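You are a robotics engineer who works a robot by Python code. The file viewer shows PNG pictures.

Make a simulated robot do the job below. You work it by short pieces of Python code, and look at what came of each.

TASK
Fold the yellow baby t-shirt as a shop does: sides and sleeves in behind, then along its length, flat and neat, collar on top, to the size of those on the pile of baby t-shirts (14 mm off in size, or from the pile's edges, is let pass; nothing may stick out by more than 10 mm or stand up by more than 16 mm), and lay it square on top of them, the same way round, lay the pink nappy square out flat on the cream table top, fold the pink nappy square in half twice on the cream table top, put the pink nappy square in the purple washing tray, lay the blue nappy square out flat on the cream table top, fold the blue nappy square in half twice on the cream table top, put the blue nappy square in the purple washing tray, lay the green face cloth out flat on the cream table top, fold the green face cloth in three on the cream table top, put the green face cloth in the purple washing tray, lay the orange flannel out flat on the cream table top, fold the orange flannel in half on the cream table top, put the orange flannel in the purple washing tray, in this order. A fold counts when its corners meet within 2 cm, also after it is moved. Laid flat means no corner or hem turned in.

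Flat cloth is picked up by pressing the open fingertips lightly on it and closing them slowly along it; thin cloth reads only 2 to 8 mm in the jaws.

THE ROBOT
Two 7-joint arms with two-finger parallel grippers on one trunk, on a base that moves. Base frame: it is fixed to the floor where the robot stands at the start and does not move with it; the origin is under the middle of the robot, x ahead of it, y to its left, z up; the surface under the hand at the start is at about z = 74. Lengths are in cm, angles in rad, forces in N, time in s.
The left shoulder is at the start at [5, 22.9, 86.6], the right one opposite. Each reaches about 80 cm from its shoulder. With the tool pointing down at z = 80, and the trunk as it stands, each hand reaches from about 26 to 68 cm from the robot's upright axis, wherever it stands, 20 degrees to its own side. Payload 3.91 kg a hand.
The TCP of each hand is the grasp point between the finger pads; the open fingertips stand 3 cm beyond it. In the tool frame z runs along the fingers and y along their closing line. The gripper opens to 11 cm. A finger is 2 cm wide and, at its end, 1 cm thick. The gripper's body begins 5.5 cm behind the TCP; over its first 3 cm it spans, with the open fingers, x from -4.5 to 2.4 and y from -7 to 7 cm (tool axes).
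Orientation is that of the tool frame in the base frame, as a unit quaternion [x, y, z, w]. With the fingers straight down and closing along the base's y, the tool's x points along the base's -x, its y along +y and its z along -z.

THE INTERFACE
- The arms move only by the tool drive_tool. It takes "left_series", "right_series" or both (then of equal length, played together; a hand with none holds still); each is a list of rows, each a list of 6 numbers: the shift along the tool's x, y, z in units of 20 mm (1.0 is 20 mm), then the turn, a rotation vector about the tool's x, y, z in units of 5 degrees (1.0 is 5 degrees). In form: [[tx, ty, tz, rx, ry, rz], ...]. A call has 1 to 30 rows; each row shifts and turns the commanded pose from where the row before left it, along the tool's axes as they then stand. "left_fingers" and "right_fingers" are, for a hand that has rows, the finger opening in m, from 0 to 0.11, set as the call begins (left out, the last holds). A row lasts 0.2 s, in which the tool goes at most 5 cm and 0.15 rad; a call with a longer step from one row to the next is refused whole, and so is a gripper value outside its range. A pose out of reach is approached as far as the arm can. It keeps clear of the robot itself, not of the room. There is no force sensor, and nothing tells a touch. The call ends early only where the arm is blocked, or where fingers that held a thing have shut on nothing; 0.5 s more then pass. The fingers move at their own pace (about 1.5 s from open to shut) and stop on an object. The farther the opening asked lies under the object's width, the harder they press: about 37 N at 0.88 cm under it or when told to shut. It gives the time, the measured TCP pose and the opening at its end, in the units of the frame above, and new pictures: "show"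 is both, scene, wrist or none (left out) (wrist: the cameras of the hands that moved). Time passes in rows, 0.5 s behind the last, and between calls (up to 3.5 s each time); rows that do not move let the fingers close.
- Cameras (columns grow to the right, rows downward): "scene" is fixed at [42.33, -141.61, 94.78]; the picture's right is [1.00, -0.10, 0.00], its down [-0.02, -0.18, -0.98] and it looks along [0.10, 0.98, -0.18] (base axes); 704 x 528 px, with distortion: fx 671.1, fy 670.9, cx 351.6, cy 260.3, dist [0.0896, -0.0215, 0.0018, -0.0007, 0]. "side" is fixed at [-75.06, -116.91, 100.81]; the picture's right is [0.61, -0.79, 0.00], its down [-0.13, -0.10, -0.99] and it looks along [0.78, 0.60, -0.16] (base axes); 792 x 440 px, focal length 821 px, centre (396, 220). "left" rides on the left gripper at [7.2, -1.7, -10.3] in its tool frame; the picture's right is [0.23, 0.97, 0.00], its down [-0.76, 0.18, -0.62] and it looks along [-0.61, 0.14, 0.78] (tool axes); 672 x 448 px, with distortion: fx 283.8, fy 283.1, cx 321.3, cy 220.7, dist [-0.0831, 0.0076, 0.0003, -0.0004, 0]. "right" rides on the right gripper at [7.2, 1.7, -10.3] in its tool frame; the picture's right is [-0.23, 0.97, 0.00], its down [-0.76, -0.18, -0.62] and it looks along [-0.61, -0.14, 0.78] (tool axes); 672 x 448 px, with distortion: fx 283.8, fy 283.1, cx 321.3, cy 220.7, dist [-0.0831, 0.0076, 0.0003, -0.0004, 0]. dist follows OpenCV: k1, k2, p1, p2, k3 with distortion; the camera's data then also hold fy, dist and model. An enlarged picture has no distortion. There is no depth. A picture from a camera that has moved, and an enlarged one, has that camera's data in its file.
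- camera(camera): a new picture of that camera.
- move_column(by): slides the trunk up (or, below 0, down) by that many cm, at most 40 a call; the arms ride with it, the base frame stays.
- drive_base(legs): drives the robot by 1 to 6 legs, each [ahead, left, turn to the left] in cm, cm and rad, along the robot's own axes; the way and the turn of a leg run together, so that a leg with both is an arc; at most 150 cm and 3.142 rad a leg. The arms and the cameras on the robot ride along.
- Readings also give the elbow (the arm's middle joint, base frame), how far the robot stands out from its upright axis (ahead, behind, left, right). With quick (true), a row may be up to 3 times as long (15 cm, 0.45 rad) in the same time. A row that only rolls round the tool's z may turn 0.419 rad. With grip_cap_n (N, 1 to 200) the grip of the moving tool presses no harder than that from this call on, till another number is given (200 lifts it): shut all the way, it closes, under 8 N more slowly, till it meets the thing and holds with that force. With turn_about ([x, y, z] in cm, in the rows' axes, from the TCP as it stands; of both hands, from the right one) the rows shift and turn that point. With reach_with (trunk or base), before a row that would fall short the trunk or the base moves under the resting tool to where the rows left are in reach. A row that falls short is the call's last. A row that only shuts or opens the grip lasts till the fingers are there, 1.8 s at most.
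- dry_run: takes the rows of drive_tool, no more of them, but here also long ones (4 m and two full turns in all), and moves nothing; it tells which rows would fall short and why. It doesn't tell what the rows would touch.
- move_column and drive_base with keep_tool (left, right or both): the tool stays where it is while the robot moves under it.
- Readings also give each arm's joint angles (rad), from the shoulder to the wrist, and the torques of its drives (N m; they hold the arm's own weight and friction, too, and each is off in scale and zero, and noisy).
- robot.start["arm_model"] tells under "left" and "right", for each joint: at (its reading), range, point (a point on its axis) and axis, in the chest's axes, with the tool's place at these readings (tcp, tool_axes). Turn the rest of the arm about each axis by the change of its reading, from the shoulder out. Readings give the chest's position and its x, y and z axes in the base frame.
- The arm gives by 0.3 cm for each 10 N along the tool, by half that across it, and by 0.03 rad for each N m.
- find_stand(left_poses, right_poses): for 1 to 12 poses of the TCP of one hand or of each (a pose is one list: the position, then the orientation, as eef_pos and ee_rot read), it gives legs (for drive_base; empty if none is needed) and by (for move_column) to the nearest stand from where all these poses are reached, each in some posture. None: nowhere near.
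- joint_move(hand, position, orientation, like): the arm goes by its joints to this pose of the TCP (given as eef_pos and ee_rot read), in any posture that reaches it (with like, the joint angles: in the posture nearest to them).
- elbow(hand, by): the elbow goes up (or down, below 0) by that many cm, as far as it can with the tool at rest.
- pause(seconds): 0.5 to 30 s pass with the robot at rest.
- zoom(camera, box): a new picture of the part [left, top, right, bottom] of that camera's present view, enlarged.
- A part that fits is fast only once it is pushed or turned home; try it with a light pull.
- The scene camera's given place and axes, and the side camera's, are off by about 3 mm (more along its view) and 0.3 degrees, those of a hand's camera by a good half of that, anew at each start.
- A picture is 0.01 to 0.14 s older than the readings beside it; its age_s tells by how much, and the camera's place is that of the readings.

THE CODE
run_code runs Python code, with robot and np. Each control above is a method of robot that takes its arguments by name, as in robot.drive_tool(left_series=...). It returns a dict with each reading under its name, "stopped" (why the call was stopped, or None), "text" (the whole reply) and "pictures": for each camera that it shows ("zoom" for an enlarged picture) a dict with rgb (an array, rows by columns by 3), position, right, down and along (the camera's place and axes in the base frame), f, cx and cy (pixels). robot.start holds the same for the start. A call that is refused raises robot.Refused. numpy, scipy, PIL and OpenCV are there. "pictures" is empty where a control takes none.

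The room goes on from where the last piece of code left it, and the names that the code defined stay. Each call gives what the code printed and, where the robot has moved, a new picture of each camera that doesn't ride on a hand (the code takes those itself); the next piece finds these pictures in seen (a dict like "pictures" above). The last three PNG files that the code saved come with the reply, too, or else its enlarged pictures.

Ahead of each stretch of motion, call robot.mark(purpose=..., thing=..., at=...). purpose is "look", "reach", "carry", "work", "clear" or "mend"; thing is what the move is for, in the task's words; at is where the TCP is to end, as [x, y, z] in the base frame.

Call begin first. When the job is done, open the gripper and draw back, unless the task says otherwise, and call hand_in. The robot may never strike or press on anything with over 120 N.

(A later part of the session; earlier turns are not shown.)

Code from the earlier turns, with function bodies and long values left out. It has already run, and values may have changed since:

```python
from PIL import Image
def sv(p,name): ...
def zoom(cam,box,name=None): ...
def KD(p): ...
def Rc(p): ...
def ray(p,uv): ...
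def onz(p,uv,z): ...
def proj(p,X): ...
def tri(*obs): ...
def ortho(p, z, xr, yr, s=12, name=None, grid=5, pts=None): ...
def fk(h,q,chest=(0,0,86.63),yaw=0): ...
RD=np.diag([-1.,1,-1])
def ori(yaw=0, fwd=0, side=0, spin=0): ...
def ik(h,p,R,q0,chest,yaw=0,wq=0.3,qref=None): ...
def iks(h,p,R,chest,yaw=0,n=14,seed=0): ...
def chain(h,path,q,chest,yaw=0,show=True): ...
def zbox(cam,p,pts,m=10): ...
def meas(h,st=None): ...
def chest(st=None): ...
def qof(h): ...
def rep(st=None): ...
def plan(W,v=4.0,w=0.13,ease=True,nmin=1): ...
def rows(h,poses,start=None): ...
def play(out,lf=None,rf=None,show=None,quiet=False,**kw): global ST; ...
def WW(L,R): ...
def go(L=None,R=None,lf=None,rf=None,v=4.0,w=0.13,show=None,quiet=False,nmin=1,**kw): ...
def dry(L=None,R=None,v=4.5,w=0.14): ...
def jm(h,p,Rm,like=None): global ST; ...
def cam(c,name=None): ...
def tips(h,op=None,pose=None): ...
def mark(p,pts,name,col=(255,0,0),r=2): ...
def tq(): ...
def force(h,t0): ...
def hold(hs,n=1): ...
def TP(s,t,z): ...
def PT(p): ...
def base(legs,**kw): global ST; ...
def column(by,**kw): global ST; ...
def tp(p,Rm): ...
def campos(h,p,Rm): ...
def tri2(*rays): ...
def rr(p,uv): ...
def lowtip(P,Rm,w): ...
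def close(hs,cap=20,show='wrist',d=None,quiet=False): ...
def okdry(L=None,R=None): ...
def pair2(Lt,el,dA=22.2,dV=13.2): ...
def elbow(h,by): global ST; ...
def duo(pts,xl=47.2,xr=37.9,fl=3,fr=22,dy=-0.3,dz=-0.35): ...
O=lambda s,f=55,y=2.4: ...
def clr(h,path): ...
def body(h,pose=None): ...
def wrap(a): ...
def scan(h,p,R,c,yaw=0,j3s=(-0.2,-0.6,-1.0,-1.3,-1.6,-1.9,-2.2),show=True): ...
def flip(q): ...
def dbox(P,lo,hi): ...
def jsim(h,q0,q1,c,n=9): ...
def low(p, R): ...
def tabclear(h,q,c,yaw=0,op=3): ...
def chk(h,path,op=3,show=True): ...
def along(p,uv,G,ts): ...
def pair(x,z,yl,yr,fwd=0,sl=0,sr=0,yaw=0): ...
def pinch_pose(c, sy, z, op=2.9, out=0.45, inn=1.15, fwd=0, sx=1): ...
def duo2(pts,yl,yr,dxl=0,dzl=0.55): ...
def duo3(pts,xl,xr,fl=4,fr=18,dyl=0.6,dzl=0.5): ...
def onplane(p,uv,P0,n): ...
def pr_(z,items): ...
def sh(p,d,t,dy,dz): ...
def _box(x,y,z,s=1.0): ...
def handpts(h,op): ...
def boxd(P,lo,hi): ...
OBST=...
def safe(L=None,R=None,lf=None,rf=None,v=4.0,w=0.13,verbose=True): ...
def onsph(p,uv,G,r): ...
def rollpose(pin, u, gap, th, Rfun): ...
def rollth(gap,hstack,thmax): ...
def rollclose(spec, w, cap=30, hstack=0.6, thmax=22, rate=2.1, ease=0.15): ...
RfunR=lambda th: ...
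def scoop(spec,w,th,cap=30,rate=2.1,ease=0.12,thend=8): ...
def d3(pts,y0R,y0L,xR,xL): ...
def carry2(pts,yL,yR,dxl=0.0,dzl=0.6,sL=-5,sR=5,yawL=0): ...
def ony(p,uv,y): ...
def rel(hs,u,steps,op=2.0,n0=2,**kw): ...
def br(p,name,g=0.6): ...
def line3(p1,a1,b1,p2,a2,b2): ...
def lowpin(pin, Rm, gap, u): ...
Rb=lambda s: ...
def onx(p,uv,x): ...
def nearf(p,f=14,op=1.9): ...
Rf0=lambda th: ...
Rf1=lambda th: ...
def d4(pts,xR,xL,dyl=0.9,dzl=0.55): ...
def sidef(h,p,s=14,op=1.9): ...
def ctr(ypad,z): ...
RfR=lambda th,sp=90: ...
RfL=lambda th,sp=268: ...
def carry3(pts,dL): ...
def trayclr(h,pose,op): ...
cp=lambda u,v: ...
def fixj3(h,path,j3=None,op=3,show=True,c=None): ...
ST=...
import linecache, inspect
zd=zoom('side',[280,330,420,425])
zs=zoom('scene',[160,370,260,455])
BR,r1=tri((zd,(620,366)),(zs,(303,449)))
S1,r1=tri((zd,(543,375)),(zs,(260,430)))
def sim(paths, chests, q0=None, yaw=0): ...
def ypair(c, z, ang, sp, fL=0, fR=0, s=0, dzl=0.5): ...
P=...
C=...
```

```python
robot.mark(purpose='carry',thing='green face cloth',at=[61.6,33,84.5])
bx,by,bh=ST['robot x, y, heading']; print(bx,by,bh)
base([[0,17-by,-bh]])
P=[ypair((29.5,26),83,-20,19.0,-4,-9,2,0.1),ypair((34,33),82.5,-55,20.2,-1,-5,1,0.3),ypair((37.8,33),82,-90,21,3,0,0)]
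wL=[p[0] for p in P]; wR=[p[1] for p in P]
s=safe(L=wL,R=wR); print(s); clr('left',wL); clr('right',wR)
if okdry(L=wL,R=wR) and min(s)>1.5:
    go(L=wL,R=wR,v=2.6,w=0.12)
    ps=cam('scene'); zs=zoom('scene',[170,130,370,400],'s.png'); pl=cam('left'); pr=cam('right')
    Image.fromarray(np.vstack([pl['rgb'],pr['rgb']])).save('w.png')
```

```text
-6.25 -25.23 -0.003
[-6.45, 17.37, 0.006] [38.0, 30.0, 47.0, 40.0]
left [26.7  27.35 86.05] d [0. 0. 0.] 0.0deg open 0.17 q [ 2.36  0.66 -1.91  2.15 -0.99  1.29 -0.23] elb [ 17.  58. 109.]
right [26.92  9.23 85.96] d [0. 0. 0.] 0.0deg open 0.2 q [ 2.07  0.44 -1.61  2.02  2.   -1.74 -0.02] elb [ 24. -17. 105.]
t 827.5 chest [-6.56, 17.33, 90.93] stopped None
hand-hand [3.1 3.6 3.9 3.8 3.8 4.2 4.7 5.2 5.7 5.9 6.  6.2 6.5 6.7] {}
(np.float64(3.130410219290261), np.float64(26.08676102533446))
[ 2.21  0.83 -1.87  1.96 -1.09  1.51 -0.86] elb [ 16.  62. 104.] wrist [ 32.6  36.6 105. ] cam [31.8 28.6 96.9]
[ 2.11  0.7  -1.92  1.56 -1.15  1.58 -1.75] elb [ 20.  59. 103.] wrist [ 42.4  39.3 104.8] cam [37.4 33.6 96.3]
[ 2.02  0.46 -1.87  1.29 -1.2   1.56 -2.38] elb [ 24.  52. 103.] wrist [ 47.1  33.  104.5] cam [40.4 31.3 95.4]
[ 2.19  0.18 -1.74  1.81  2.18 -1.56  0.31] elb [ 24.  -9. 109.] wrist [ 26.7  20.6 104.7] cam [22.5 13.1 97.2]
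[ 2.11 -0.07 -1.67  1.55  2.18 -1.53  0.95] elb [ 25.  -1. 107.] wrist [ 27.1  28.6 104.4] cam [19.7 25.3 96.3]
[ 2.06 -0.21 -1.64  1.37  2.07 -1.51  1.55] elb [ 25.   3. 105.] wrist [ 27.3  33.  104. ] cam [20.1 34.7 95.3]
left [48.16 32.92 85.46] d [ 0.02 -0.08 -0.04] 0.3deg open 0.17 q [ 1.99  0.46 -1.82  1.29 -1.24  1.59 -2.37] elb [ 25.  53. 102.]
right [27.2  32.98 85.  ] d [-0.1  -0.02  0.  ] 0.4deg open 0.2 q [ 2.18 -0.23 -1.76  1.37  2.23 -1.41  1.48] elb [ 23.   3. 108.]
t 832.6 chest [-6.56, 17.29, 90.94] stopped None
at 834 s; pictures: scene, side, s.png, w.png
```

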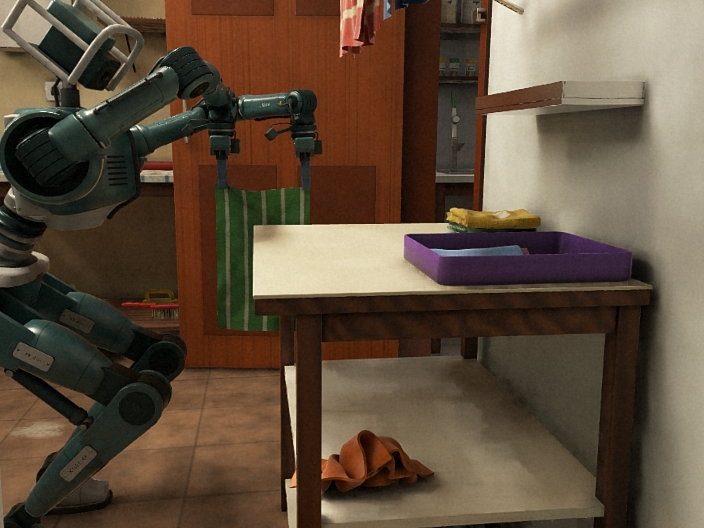

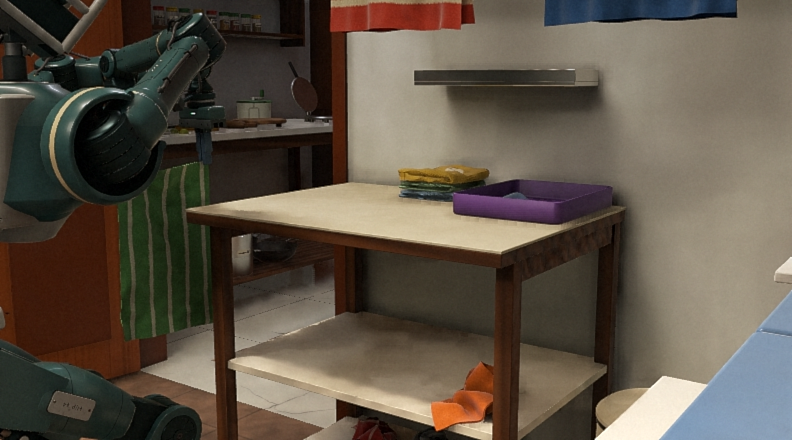

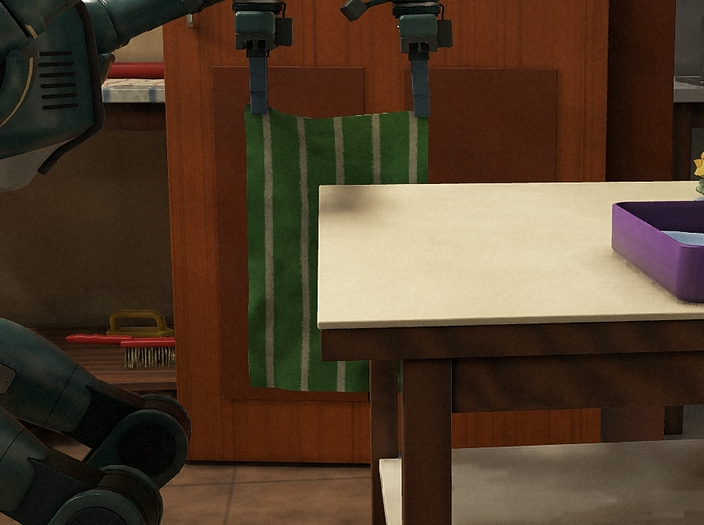

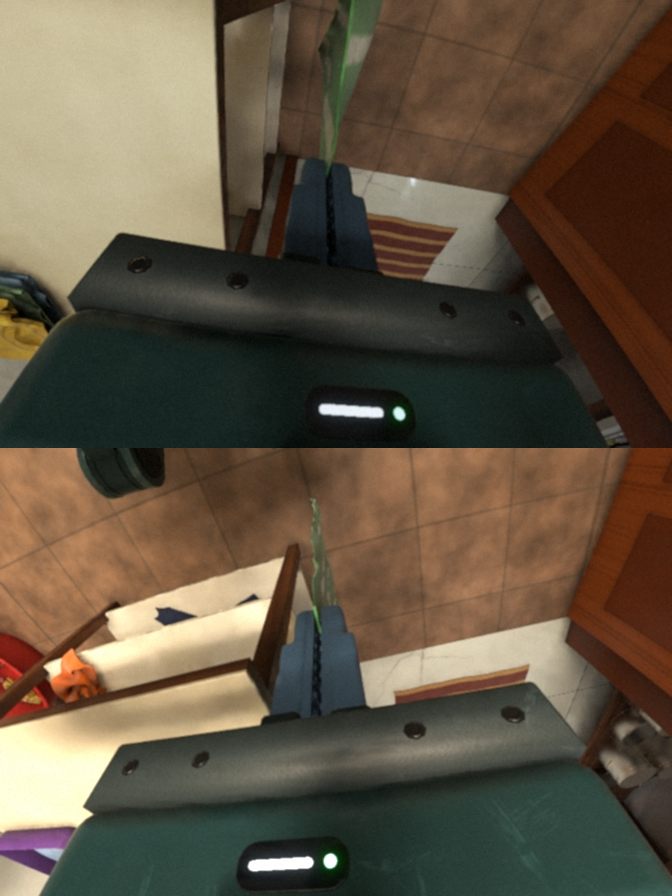

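```python
z2=zoom('scene',[205,170,325,225],'a.png')
for nm,uv in [('TL',(246,104)),('TR',(429,119)),('BL',(249,387)),('Bmid',(330,391)),('Tmid',(335,117)),('tipR',(260,114)),('tipL',(422,116)),('side l',(247,250)),('side r',(429,180))]: print(nm,ony(zs,uv,33.0))
```

```text
TL [24.86 33.   83.8 ]
TR [48.76 33.   81.66]
BL [23.92 33.   45.5 ]
Bmid [34.82 33.   44.62]
Tmid [36.37 33.   82.02]
tipR [26.63 33.   82.48]
tipL [47.84 33.   82.07]
side l [24.31 33.   64.4 ]
side r [48.67 33.   73.51]
at 834 s; pictures: a.png
```

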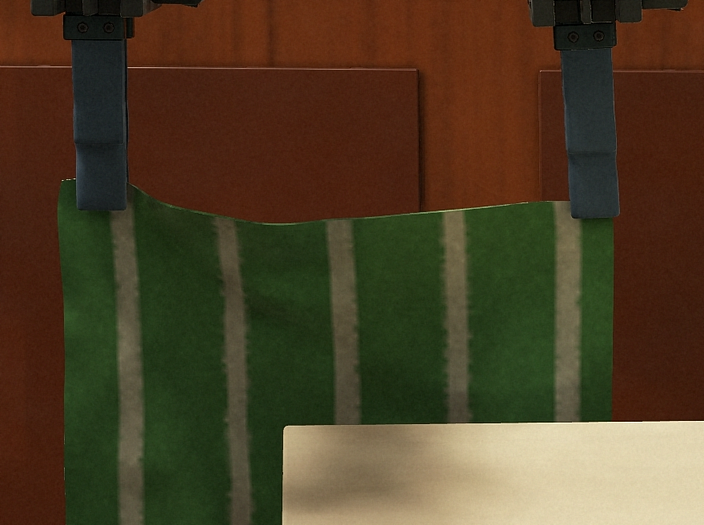

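```python
robot.mark(purpose='work',thing='green face cloth',at=[62,-14,78.8])
base([[13.3,0,0]])
def gp(y,z,xR=40.4,xL=62.0,s=0,dy=0.2,dz=0.6,fL=3,fR=0):
    return tp((xL,y+dy,z+dz),ori(fwd=fL,side=s,spin=0)),tp((xR,y,z),ori(fwd=fR,side=s,spin=0))
def gw(pts,**k):
    P=[gp(y,z,s=s,**k) for y,z,s in pts]; return [p[0] for p in P],[p[1] for p in P]
wL,wR=gw([(26,80.8,0),(19,79.3,0)])
if okdry(L=wL,R=wR) and min(safe(L=wL,R=wR))>1.5:
    go(L=wL,R=wR,v=2.4,w=0.1)
    bx,by,bh=ST['robot x, y, heading']
    base([[0,-27,-bh]])
    wL,wR=gw([(-11.5,77.5,0),(-14,75.8,0)])
    if okdry(L=wL,R=wR) and min(safe(L=wL,R=wR))>1.5:
        go(L=wL,R=wR,v=1.5,w=0.1)
pl=cam('left'); pr=cam('right'); Image.fromarray(np.vstack([pl['rgb'],pr['rgb']])).save('w.png')
zs=zoom('scene',[245,195,425,275],'s.png'); zd=zoom('side',[180,160,440,260],'d.png')
```

```text
[6.32, 17.19, 0.006] [59.0, 30.0, 42.0, 30.0]
left [61.29 32.87 85.47] d [0. 0. 0.] 0.0deg open 0.17 q [ 1.99  0.46 -1.82  1.29 -1.24  1.59 -2.37] elb [ 38.  52. 102.]
right [40.35 33.   85.01] d [0. 0. 0.] 0.0deg open 0.2 q [ 2.18 -0.23 -1.76  1.37  2.23 -1.41  1.48] elb [ 36.   4. 108.]
t 835.4 chest [6.54, 17.36, 90.92] stopped None
hand-hand [6.9 7.2 7.2 7.2 7.2] {}
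left [61.92 19.16 82.9 ] d [ 0.08 -0.04  0.  ] 0.4deg open 0.17 q [ 1.9   0.1  -1.78  1.04 -1.24  1.56 -2.24] elb [ 41.  42. 101.]
right [40.41 19.02 82.23] d [ 0.01  0.02 -0.07] 0.3deg open 0.2 q [ 2.2   0.21 -1.85  1.88  2.14 -1.29  1.5 ] elb [ 37. -10. 108.]
t 837.6 chest [6.6, 17.35, 90.88] stopped None
[6.44, -9.84, 0.0] [59.0, 30.0, 31.0, 33.0]
left [61.91 -8.34 82.89] d [0. 0. 0.] 0.0deg open 0.17 q [ 1.9   0.1  -1.78  1.04 -1.24  1.56 -2.24] elb [ 41.  14. 101.]
right [40.42 -8.35 82.25] d [0. 0. 0.] 0.0deg open 0.2 q [ 2.2   0.21 -1.85  1.88  2.14 -1.29  1.5 ] elb [ 37. -37. 109.]
t 840.6 chest [6.58, -9.79, 90.87] stopped None
hand-hand [7.2 7.2] {}
left [ 61.8  -13.73  79.43] d [-0.04  0.07  0.03] 0.4deg open 0.17 q [ 1.83 -0.06 -1.79  0.91 -1.26  1.52 -2.2 ] elb [42.  9. 98.]
right [ 40.41 -13.92  78.79] d [ 0.01  0.08 -0.01] 0.4deg open 0.2 q [ 2.16  0.37 -1.93  2.05  2.03 -1.24  1.49] elb [ 36. -42. 107.]
t 842.6 chest [6.59, -9.72, 90.88] stopped None
at 843 s; pictures: scene, side, w.png, s.png, d.png
```

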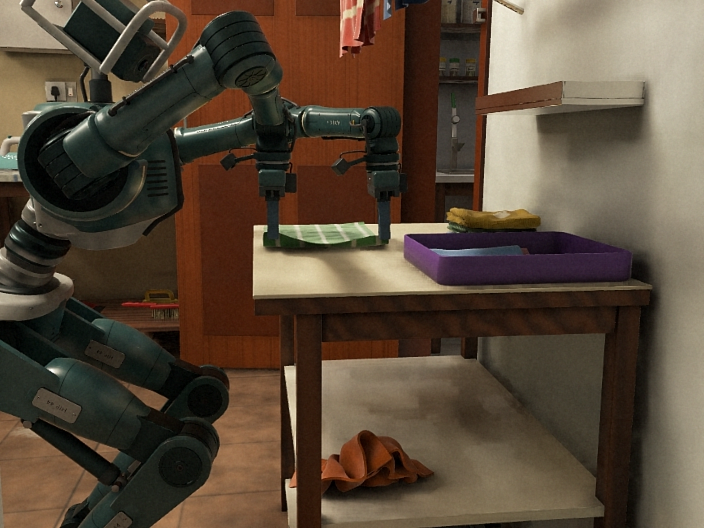

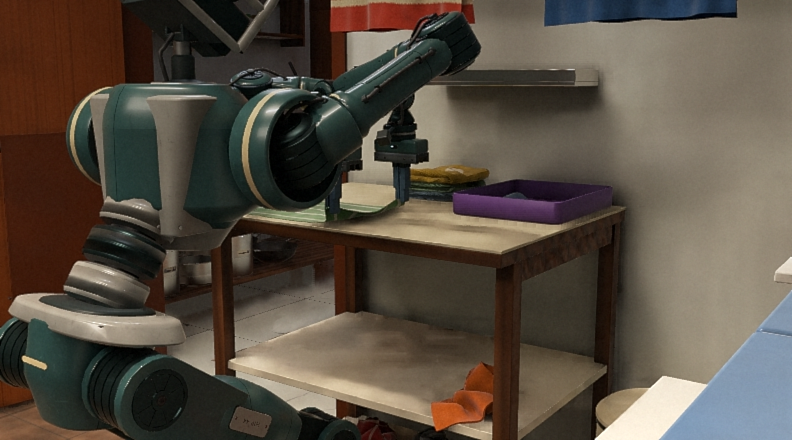

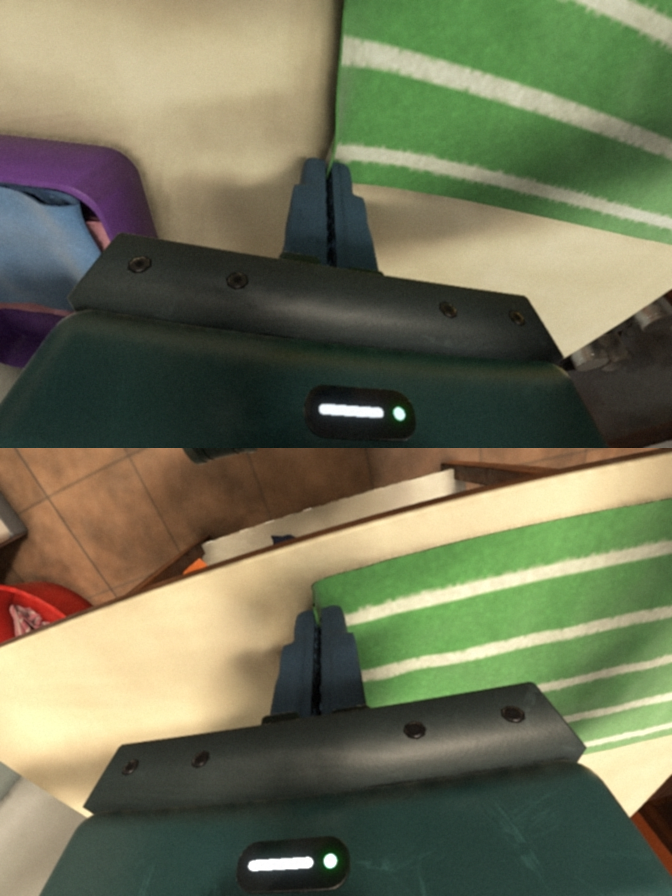

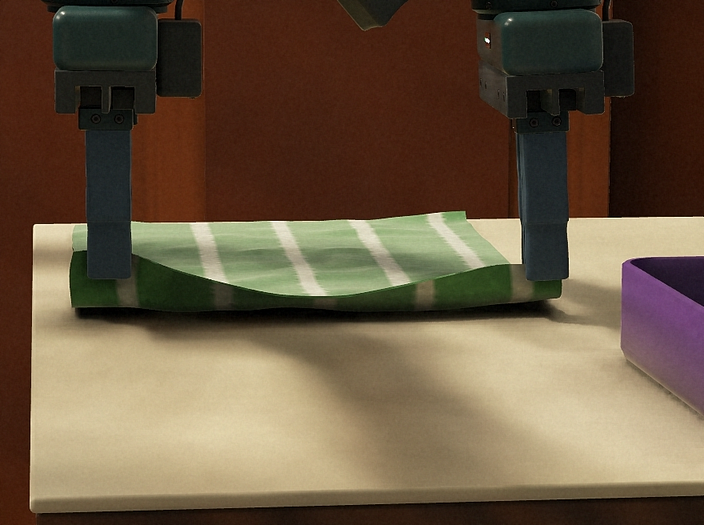

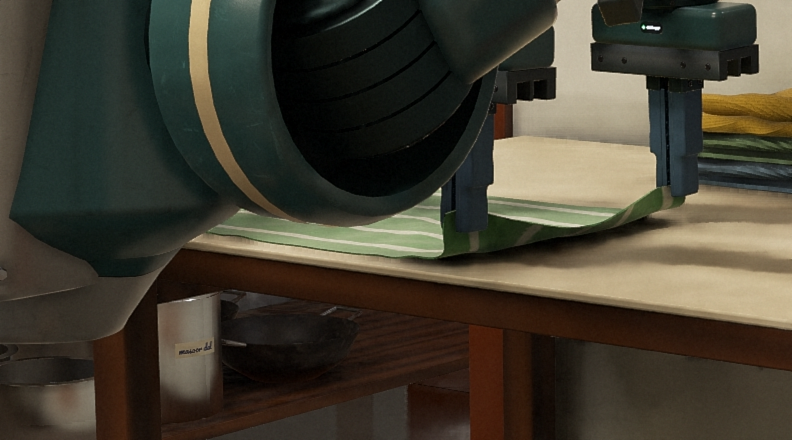

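```python
z2=zoom('scene',[250,212,310,245],'a.png'); z3=zoom('scene',[325,212,385,245],'b.png')
for y in (22,23,24): print(y,proj(z2,[38.5,y,74.2]).round(),proj(z3,[63,y,74.2]).round())
ortho(pr,74.0,(30,68),(-22,30),s=12,name='o.png')
print('fL',onz(pl,(500,204),74.8),onz(pl,(668,240),74.8),'near',onz(pr,(400,103),74.0),onz(pr,(668,53),74.0))
```

```text
22 [233. 229.] [526. 215.]
23 [234. 223.] [520. 209.]
24 [235. 217.] [514. 203.]
fL [62.34672537 -1.37840218 74.8       ] [61.92277818 16.1854605  74.8       ] near [38.20006135 -9.29470162 74.        ] [38.10440881  5.12172976 74.        ]
at 843 s; pictures: a.png, b.png, o.png
```

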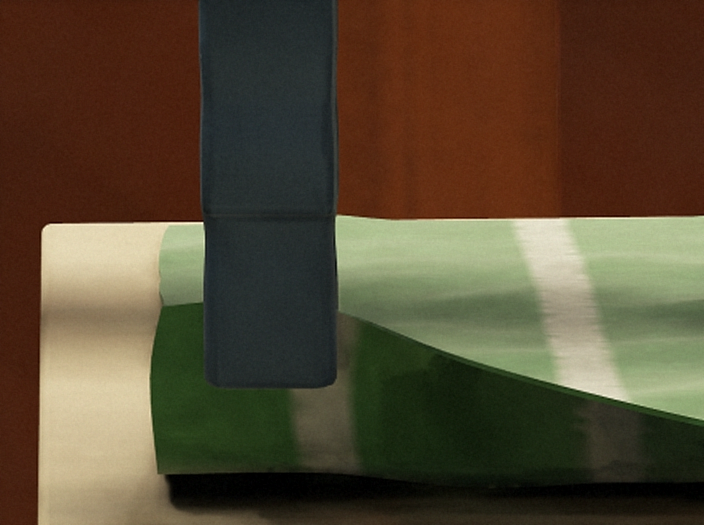

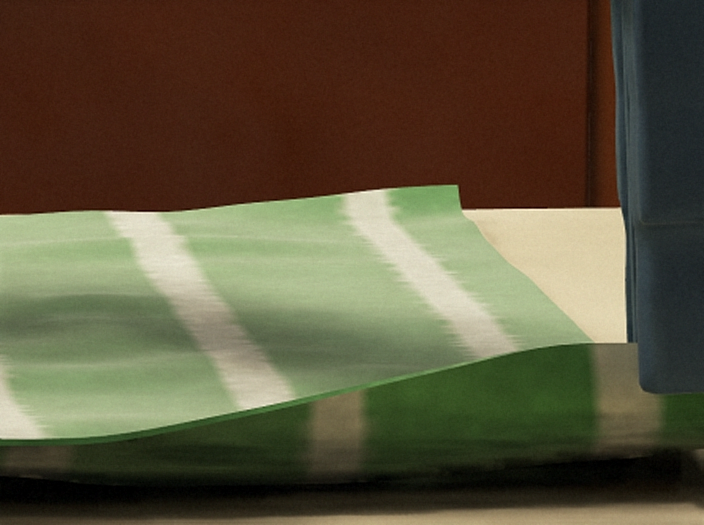

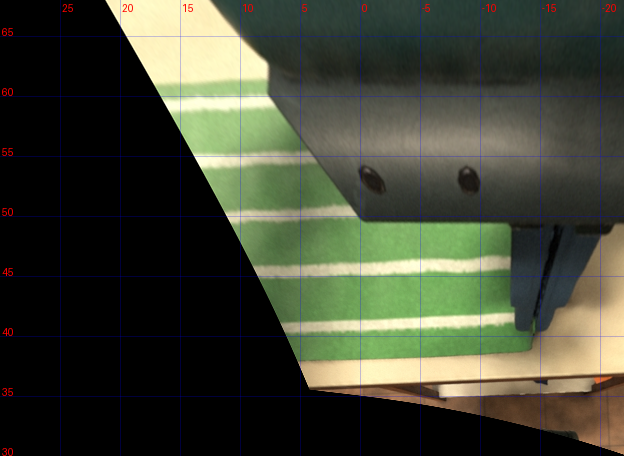

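```python
wL,wR=gw([(-15.3,75.0,2),(-16.2,74.3,3)],dz=0.55,fL=2)
w2L,w2R=gw([(-18.9,74.3,-5),(-18.7,77.8,-5)],dz=0.6,fL=2)
s=safe(L=wL+w2L,R=wR+w2R,lf=2.9,rf=2.9); print(trayclr('left',w2L[0],2.9))
if okdry(L=wL+w2L,R=wR+w2R) and min(s)>1:
    go(L=wL,R=wR,v=0.9,quiet=True)
    robot.mark(purpose='clear',thing='green face cloth',at=list(w2L[-1][0]))
    play(hold(['left','right'],2),lf=2.9,rf=2.9,quiet=True,grip_cap_n=200)
    go(L=w2L,R=w2R,v=[1.0,1.6],w=0.08)
pl=cam('left'); pr=cam('right'); Image.fromarray(np.vstack([pl['rgb'],pr['rgb']])).save('w.png')
zs=zoom('scene',[245,195,425,275],'s.png'); zd=zoom('side',[230,170,440,250],'d.png')
```

```text
hand-hand [7.5 7.5 7.5 7.5] {}
[3.2, 22.7, 3.1, 26.5, 74.7]
left [ 61.87 -18.18  81.35] d [-0.03  0.06 -0.04] 0.3deg open 2.86 q [ 1.82 -0.18 -1.73  0.72 -1.23  1.53 -2.25] elb [41.  5. 98.]
right [ 40.43 -18.4   80.83] d [0.03 0.04 0.04] 0.2deg open 2.88 q [ 2.24  0.47 -1.96  2.09  2.07 -1.35  1.42] elb [ 34. -45. 108.]
t 846.8 chest [6.59, -9.74, 90.89] stopped None
at 847 s; pictures: scene, side, w.png, s.png, d.png
```

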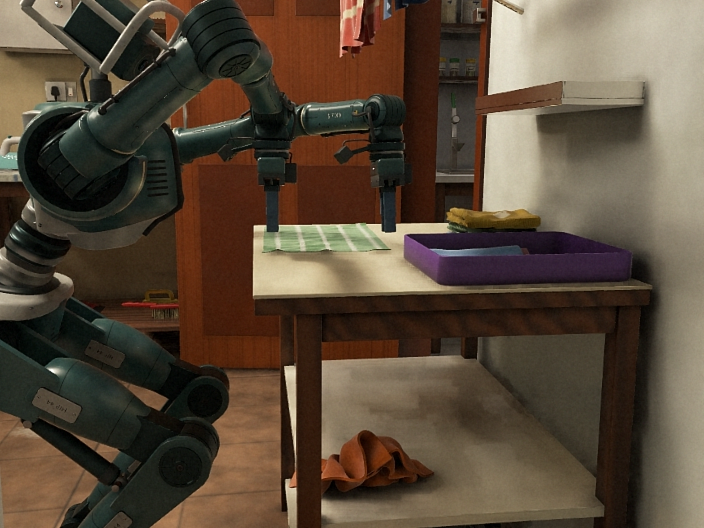

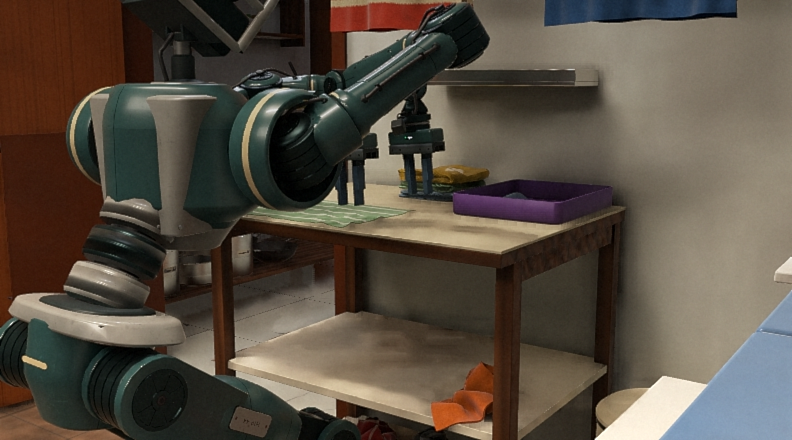

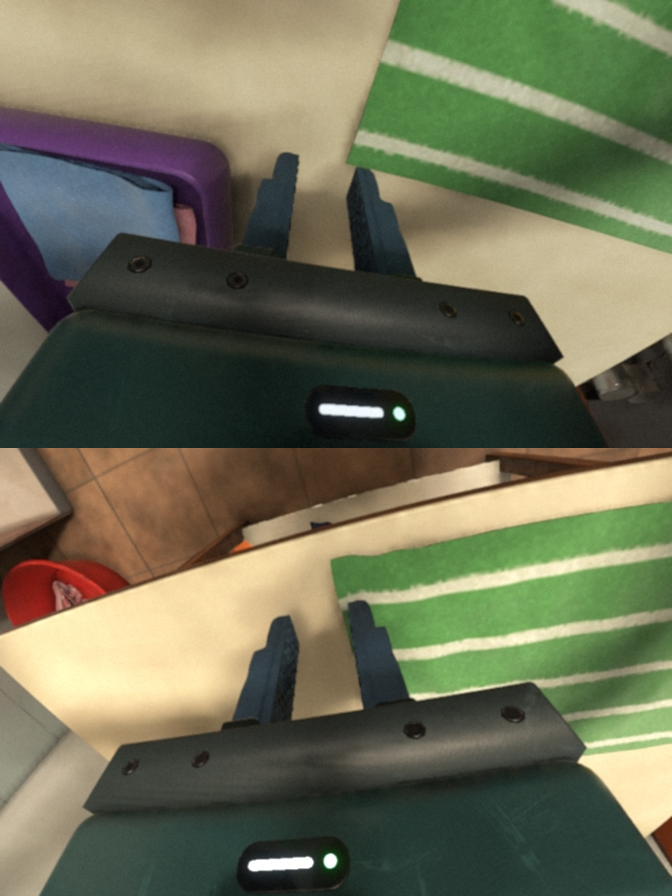

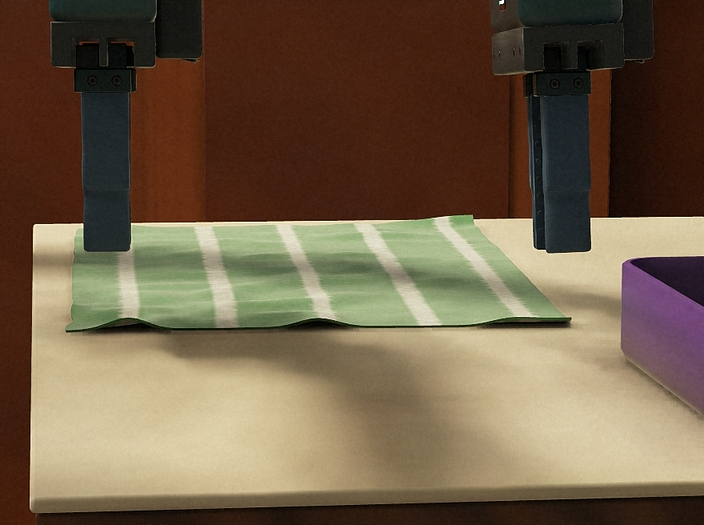

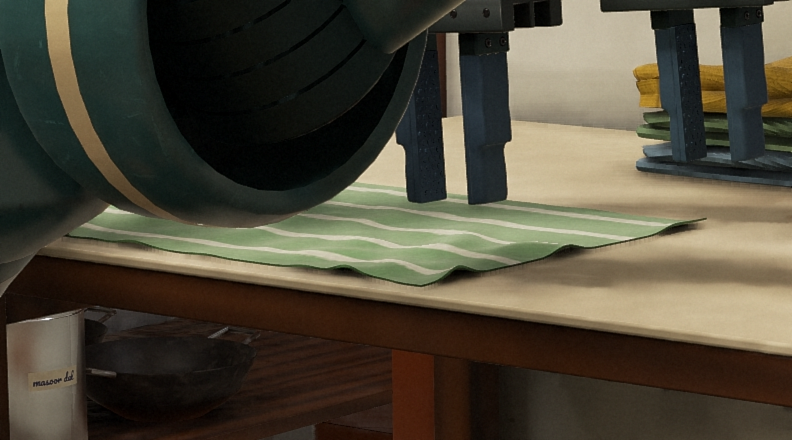

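```python
zl=zoom('left',[290,110,440,210]); zr=zoom('right',[270,60,420,160])
gNR=onz(pr,(331,112),74.0); gFR=onz(pl,(347,162),75.0); print(gNR,gFR)
print(tri((pr,(331,112)),(zd,(420,286))),tri((pl,(347,162)),(zd,(706,219))))
robot.mark(purpose='reach',thing='green face cloth',at=[60.5,21,77.3])
base([[1.0,19.5,0]])
wL,wR=gw([(19.8,77.3,0)],xR=39.0,xL=60.7,dy=1.2,fL=2)
clr('left',wL); clr('right',wR)
if okdry(L=wL,R=wR) and min(safe(L=wL,R=wR))>1: go(L=wL,R=wR,v=3.5)
pl=cam('left'); pr=cam('right'); zl=zoom('left',[230,90,410,210],'l.png'); zr=zoom('right',[230,90,410,210],'r.png')
zs=zoom('scene',[245,195,425,275],'s.png')
```

```text
[ 38.48859804 -18.06293373  74.        ] [ 62.63342471 -16.88748105  75.        ]
(array([ 38.16, -17.86,  74.6 ]), [0.18, 0.18]) (array([ 62.85, -16.96,  74.77]), [0.14, 0.14])
[7.87, 9.81, -0.002] [60.0, 30.0, 30.0, 42.0]
left [62.9   1.16 81.34] d [0. 0. 0.] 0.0deg open 2.86 q [ 1.82 -0.18 -1.73  0.72 -1.23  1.53 -2.25] elb [42. 25. 98.]
right [41.4   0.96 80.81] d [0. 0. 0.] 0.0deg open 2.88 q [ 2.24  0.46 -1.96  2.09  2.07 -1.35  1.42] elb [ 35. -26. 108.]
t 849.2 chest [7.63, 9.72, 90.89] stopped None
[ 1.93  0.43 -1.83  1.39 -1.26  1.51 -2.23] elb [ 40.  44. 101.] wrist [59.9 21.  99.9] cam [53.  19.3 90.9]
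[ 2.03 -0.05 -1.7   1.71  2.01 -1.38  1.68] elb [ 40. -10. 104.] wrist [39.  19.8 99.3] cam [31.8 21.5 90.6]
hand-hand [7.4 7.5 7.5 7.5 7.6 7.6] {}
left [60.61 21.   80.87] d [ 0.01  0.   -0.03] 0.1deg open 2.86 q [ 1.89  0.44 -1.78  1.39 -1.3   1.54 -2.22] elb [ 40.  44. 100.]
right [39.   19.76 80.24] d [ 0.   -0.04 -0.06] 0.4deg open 2.88 q [ 2.16 -0.08 -1.82  1.7   2.15 -1.26  1.61] elb [ 38.  -9. 108.]
t 851.7 chest [7.63, 9.75, 90.87] stopped None
at 852 s; pictures: scene, side, l.png, r.png, s.png
```

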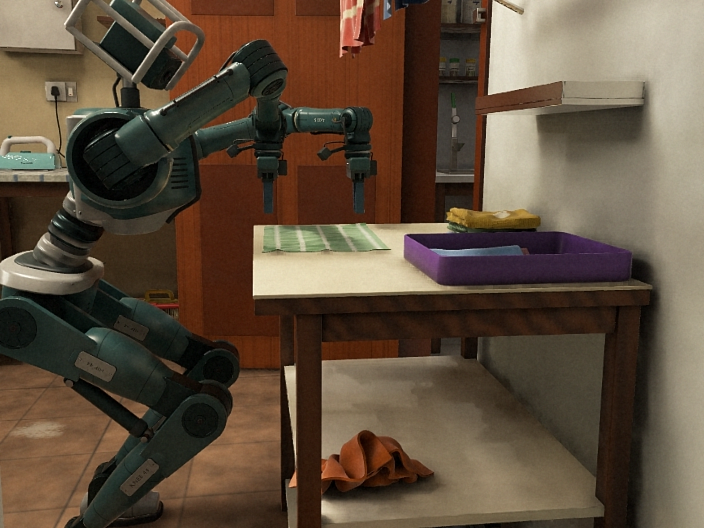

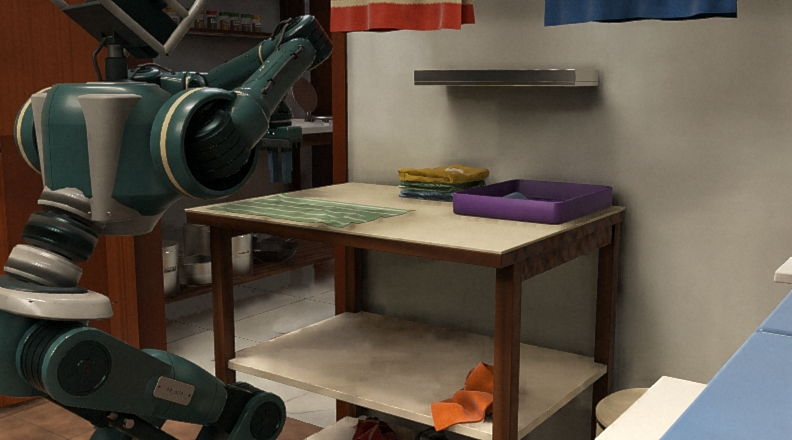

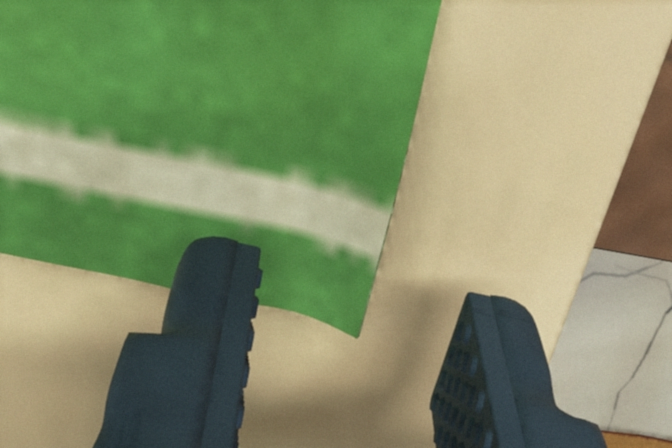

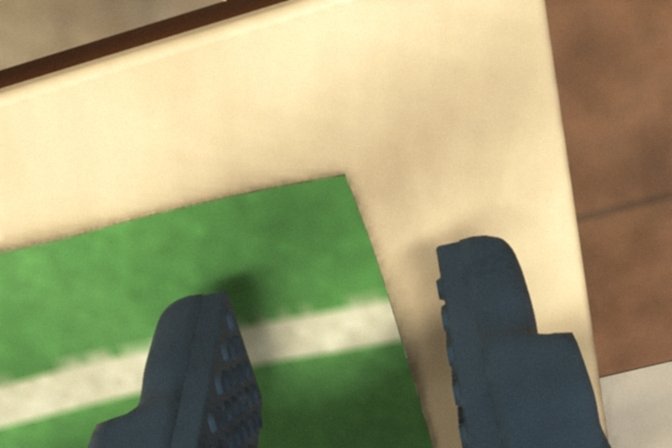

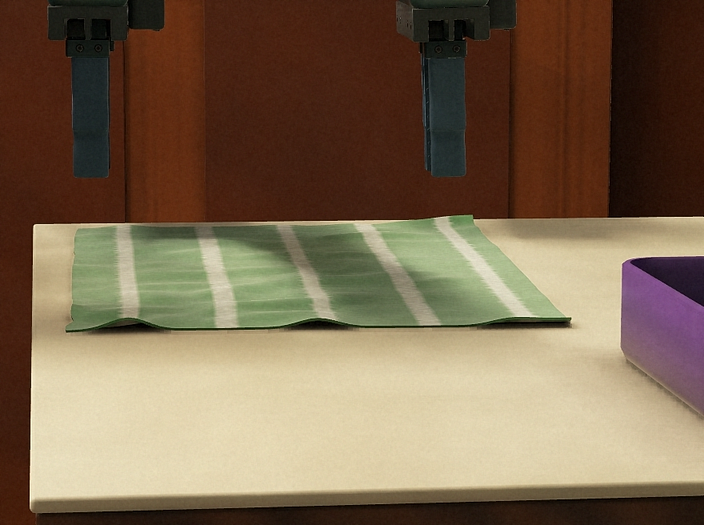

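```python
gNL=onz(zr,(346,176),74.0); print(gNL,onz(zr,(400,345),74.0),onz(zr,(0,250),74.0))
print(tri((zl,(359,338)),(zs,(472,215))))
for z in (74.7,75.2,75.6): print(onz(zl,(359,338),z).round(2),onz(zl,(442,0),z).round(2),onz(zl,(0,255),z).round(2))
print('edge',onz(zr,(575,200),73.7).round(2),onz(zl,(600,245),74.45).round(2),onz(zl,(668,45),74.45).round(2))
```

```text
[38.20083274 19.90522546 74.        ] [41.58104726 20.15269058 74.        ] [38.12729669 13.72469542 74.        ]
(array([62.35, 21.81, 74.84]), [0.44, 0.44])
[62.95 21.85 74.7 ] [56.99 21.65 74.7 ] [62.75 15.34 74.7 ]
[62.65 21.77 75.2 ] [56.87 21.58 75.2 ] [62.45 15.47 75.2 ]
[62.4  21.71 75.6 ] [56.77 21.52 75.6 ] [62.21 15.56 75.6 ]
edge [39.62 23.61 73.7 ] [60.28 25.54 74.45] [56.88 25.26 74.45]
at 852 s; pictures: none, as the robot has not moved
```

```python
RtL=ori(fwd=1,side=-1,spin=0); RtR=ori(fwd=0,side=-1,spin=0)
pL=np.array([61.4,20.75,74.32]); pR=np.array([39.4,18.95,73.65])
wL=[tp(pL+[0,0,1.3],RtL),tp(pL,RtL)]; wR=[tp(pR+[0,0,1.3],RtR),tp(pR,RtR)]
if okdry(L=wL,R=wR):
    go(L=wL,R=wR,v=[1.3,0.8],w=0.08)
    zl0=zoom('left',[240,110,420,230]); zr0=zoom('right',[240,110,420,230])
    close(['left','right'],cap=30,d={'left':(0,-0.55,0.1),'right':(0,-0.55,0.03)},show=None)
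    zl=zoom('left',[240,110,420,230]); zr=zoom('right',[240,110,420,230])
    Image.fromarray(np.vstack([np.hstack([zl0['rgb'],zr0['rgb']]),np.hstack([zl['rgb'],zr['rgb']])])).save('w.png')
    zs=zoom('scene',[250,205,380,255],'s.png')
```

```text
left [61.35 20.77 77.57] d [ 0.   -0.03  0.25] 0.4deg open 2.86 q [ 1.84  0.42 -1.81  1.36 -1.31  1.47 -2.24] elb [41. 43. 98.]
right [39.4  18.96 76.84] d [ 0.   -0.04  0.19] 0.2deg open 2.91 q [ 2.11 -0.08 -1.88  1.74  2.09 -1.2   1.62] elb [ 39.  -9. 106.]
t 853.0 chest [7.59, 9.76, 90.94] stopped None
left [61.32 20.33 77.58] d [-0.03  0.08  0.16] 0.3deg open 0.17 q [ 1.84  0.41 -1.81  1.36 -1.31  1.47 -2.23] elb [41. 43. 98.]
right [39.42 18.45 76.87] d [ 0.02 -0.    0.19] 0.2deg open 0.22 q [ 2.12 -0.06 -1.88  1.76  2.08 -1.19  1.63] elb [ 39.  -9. 106.]
t 854.4 chest [7.6, 9.77, 90.91] stopped None
at 855 s; pictures: scene, side, w.png, s.png
```

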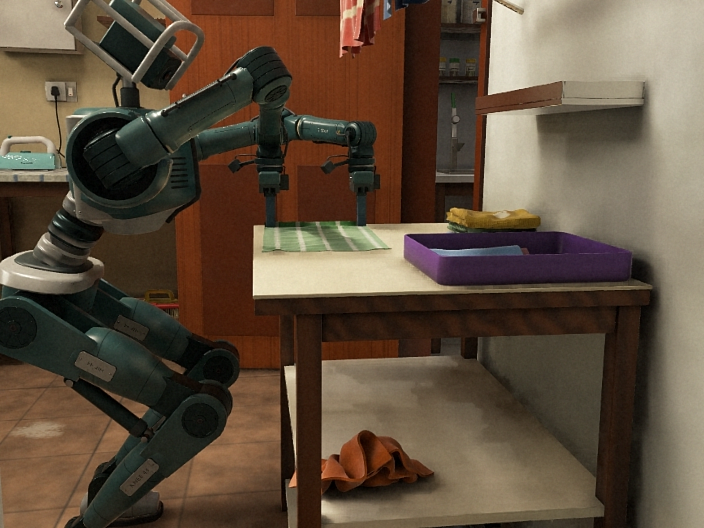

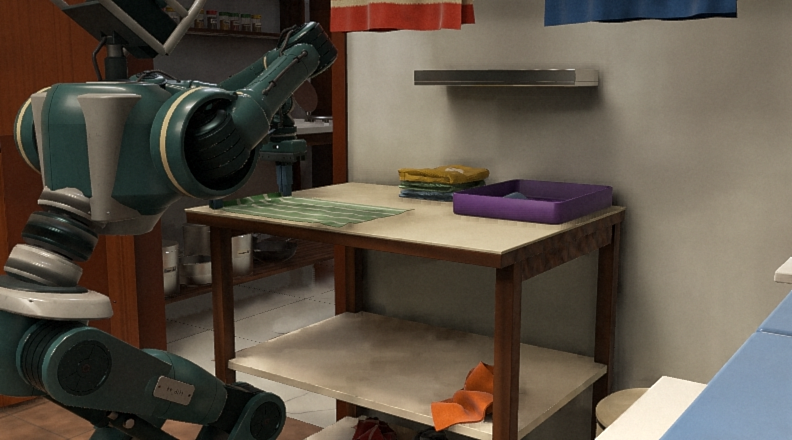

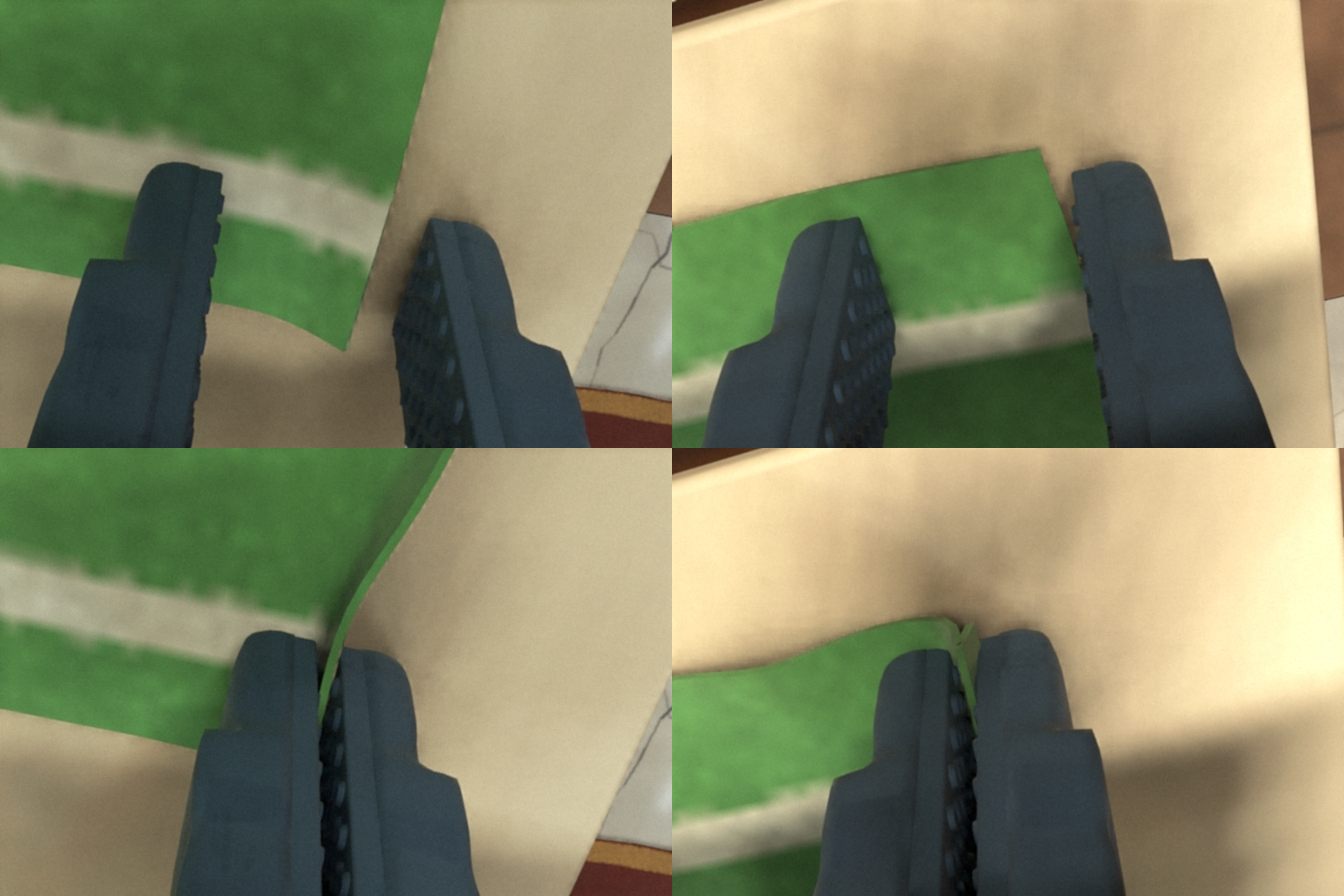

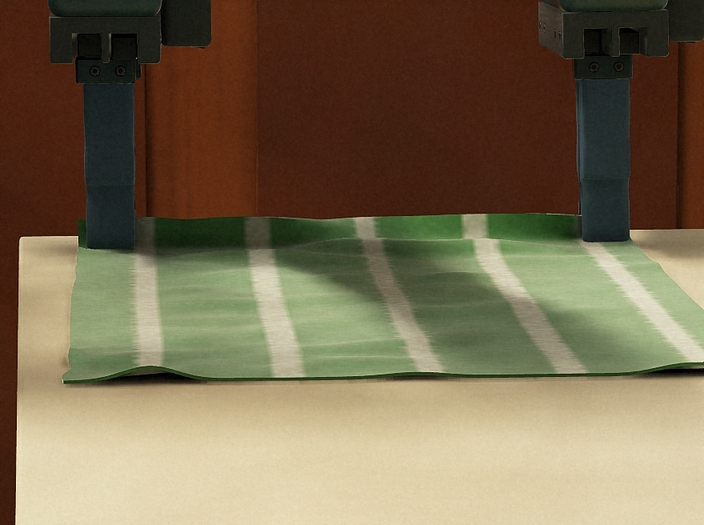

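```python
robot.mark(purpose='work',thing='green face cloth',at=[61.4,-3.2,78.2])
def fw(pts,xR,xL,dy,dz=0.65,fL=1):
    wL=[];wR=[]
    for i,(y,z,s) in enumerate(pts):
        d=dy[i] if np.ndim(dy) else dy
        wL.append(tp((xL,y+d,z+dz),ori(fwd=fL,side=s,spin=0))); wR.append(tp((xR,y,z),ori(side=s,spin=0)))
    return wL,wR
wL,wR=fw([(17.9,75.0,1),(15.3,78.1,9)],39.4,61.4,[1.8,1.7])
w2L,w2R=fw([(-1.0,76.5,24),(-2.7,75.2,32)],39.6,61.5,1.5)
sim({'left':w2L,'right':w2R},[(7.8,-3.7,90.9)]*2)
if okdry(L=wL,R=wR):
    go(L=wL,R=wR,v=[1.2,1.8],w=0.1,quiet=True); print(ST['left_opening'],ST['right_opening'])
    bx,by,bh=ST['robot x, y, heading']
    base([[0.1,-13.2,-bh]])
    zs0=zoom('scene',[250,195,400,265],'s0.png')
    if okdry(L=w2L,R=w2R) and min(safe(L=w2L,R=w2R))>1:
        go(L=w2L,R=w2R,v=[1.4,1.0],w=0.09)
pl=cam('left'); pr=cam('right'); Image.fromarray(np.vstack([pl['rgb'],pr['rgb']])).save('w.png')
zd=zoom('side',[220,170,430,250],'d.png')
```

```text
left
  tip [61.5  0.5 77.2] [ 1.94 -0.1  -2.04  0.95 -1.24  1.73 -2.23] err 0.00 0.0 elb [ 42.  14. 101.] wr [61. -8. 97.] reach 56
  tip [61.5 -1.2 75.9] [ 1.85 -0.26 -2.06  0.77 -1.33  1.84 -2.26] err 0.01 0.0 elb [41. 10. 98.] wr [ 61. -13.  95.] reach 58
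right
  tip [39.6 -1.  76.5] [ 1.92  0.5  -1.71  2.17  1.82 -1.01  1.63] err 0.00 0.0 elb [ 39. -40. 100.] wr [ 40. -10.  97.] reach 32
  tip [39.6 -2.7 75.2] [ 1.75  0.67 -1.65  2.26  1.7  -0.95  1.58] err 0.00 0.0 elb [ 38. -44.  95.] wr [ 40. -14.  94.] reach 30
0.17 0.22
[7.55, -3.77, -0.001] [58.0, 30.0, 34.0, 33.0]
left [61.34  3.34 81.74] d [0. 0. 0.] 0.0deg open 0.17 q [ 1.91  0.2  -1.82  1.19 -1.3   1.65 -2.2 ] elb [ 42.  24. 101.]
right [39.47  1.52 81.03] d [0. 0. 0.] 0.0deg open 0.22 q [ 2.16  0.19 -1.82  1.94  2.09 -1.11  1.6 ] elb [ 38. -30. 108.]
t 857.8 chest [7.67, -3.54, 90.94] stopped None
hand-hand [8.1 8.1 8.1 8.1 8.1] {}
left [61.49 -2.77 78.4 ] d [0.04 0.02 0.01] 0.2deg open 0.17 q [ 1.82 -0.25 -1.99  0.75 -1.41  1.87 -2.26] elb [42. 10. 98.]
right [39.57 -4.24 77.72] d [-0.03  0.05 -0.02] 0.2deg open 0.22 q [ 2.    0.63 -1.9   2.26  1.83 -0.75  1.51] elb [ 37. -43. 101.]
t 859.9 chest [7.68, -3.46, 90.97] stopped None
at 861 s; pictures: scene, side, s0.png, w.png, d.png
```

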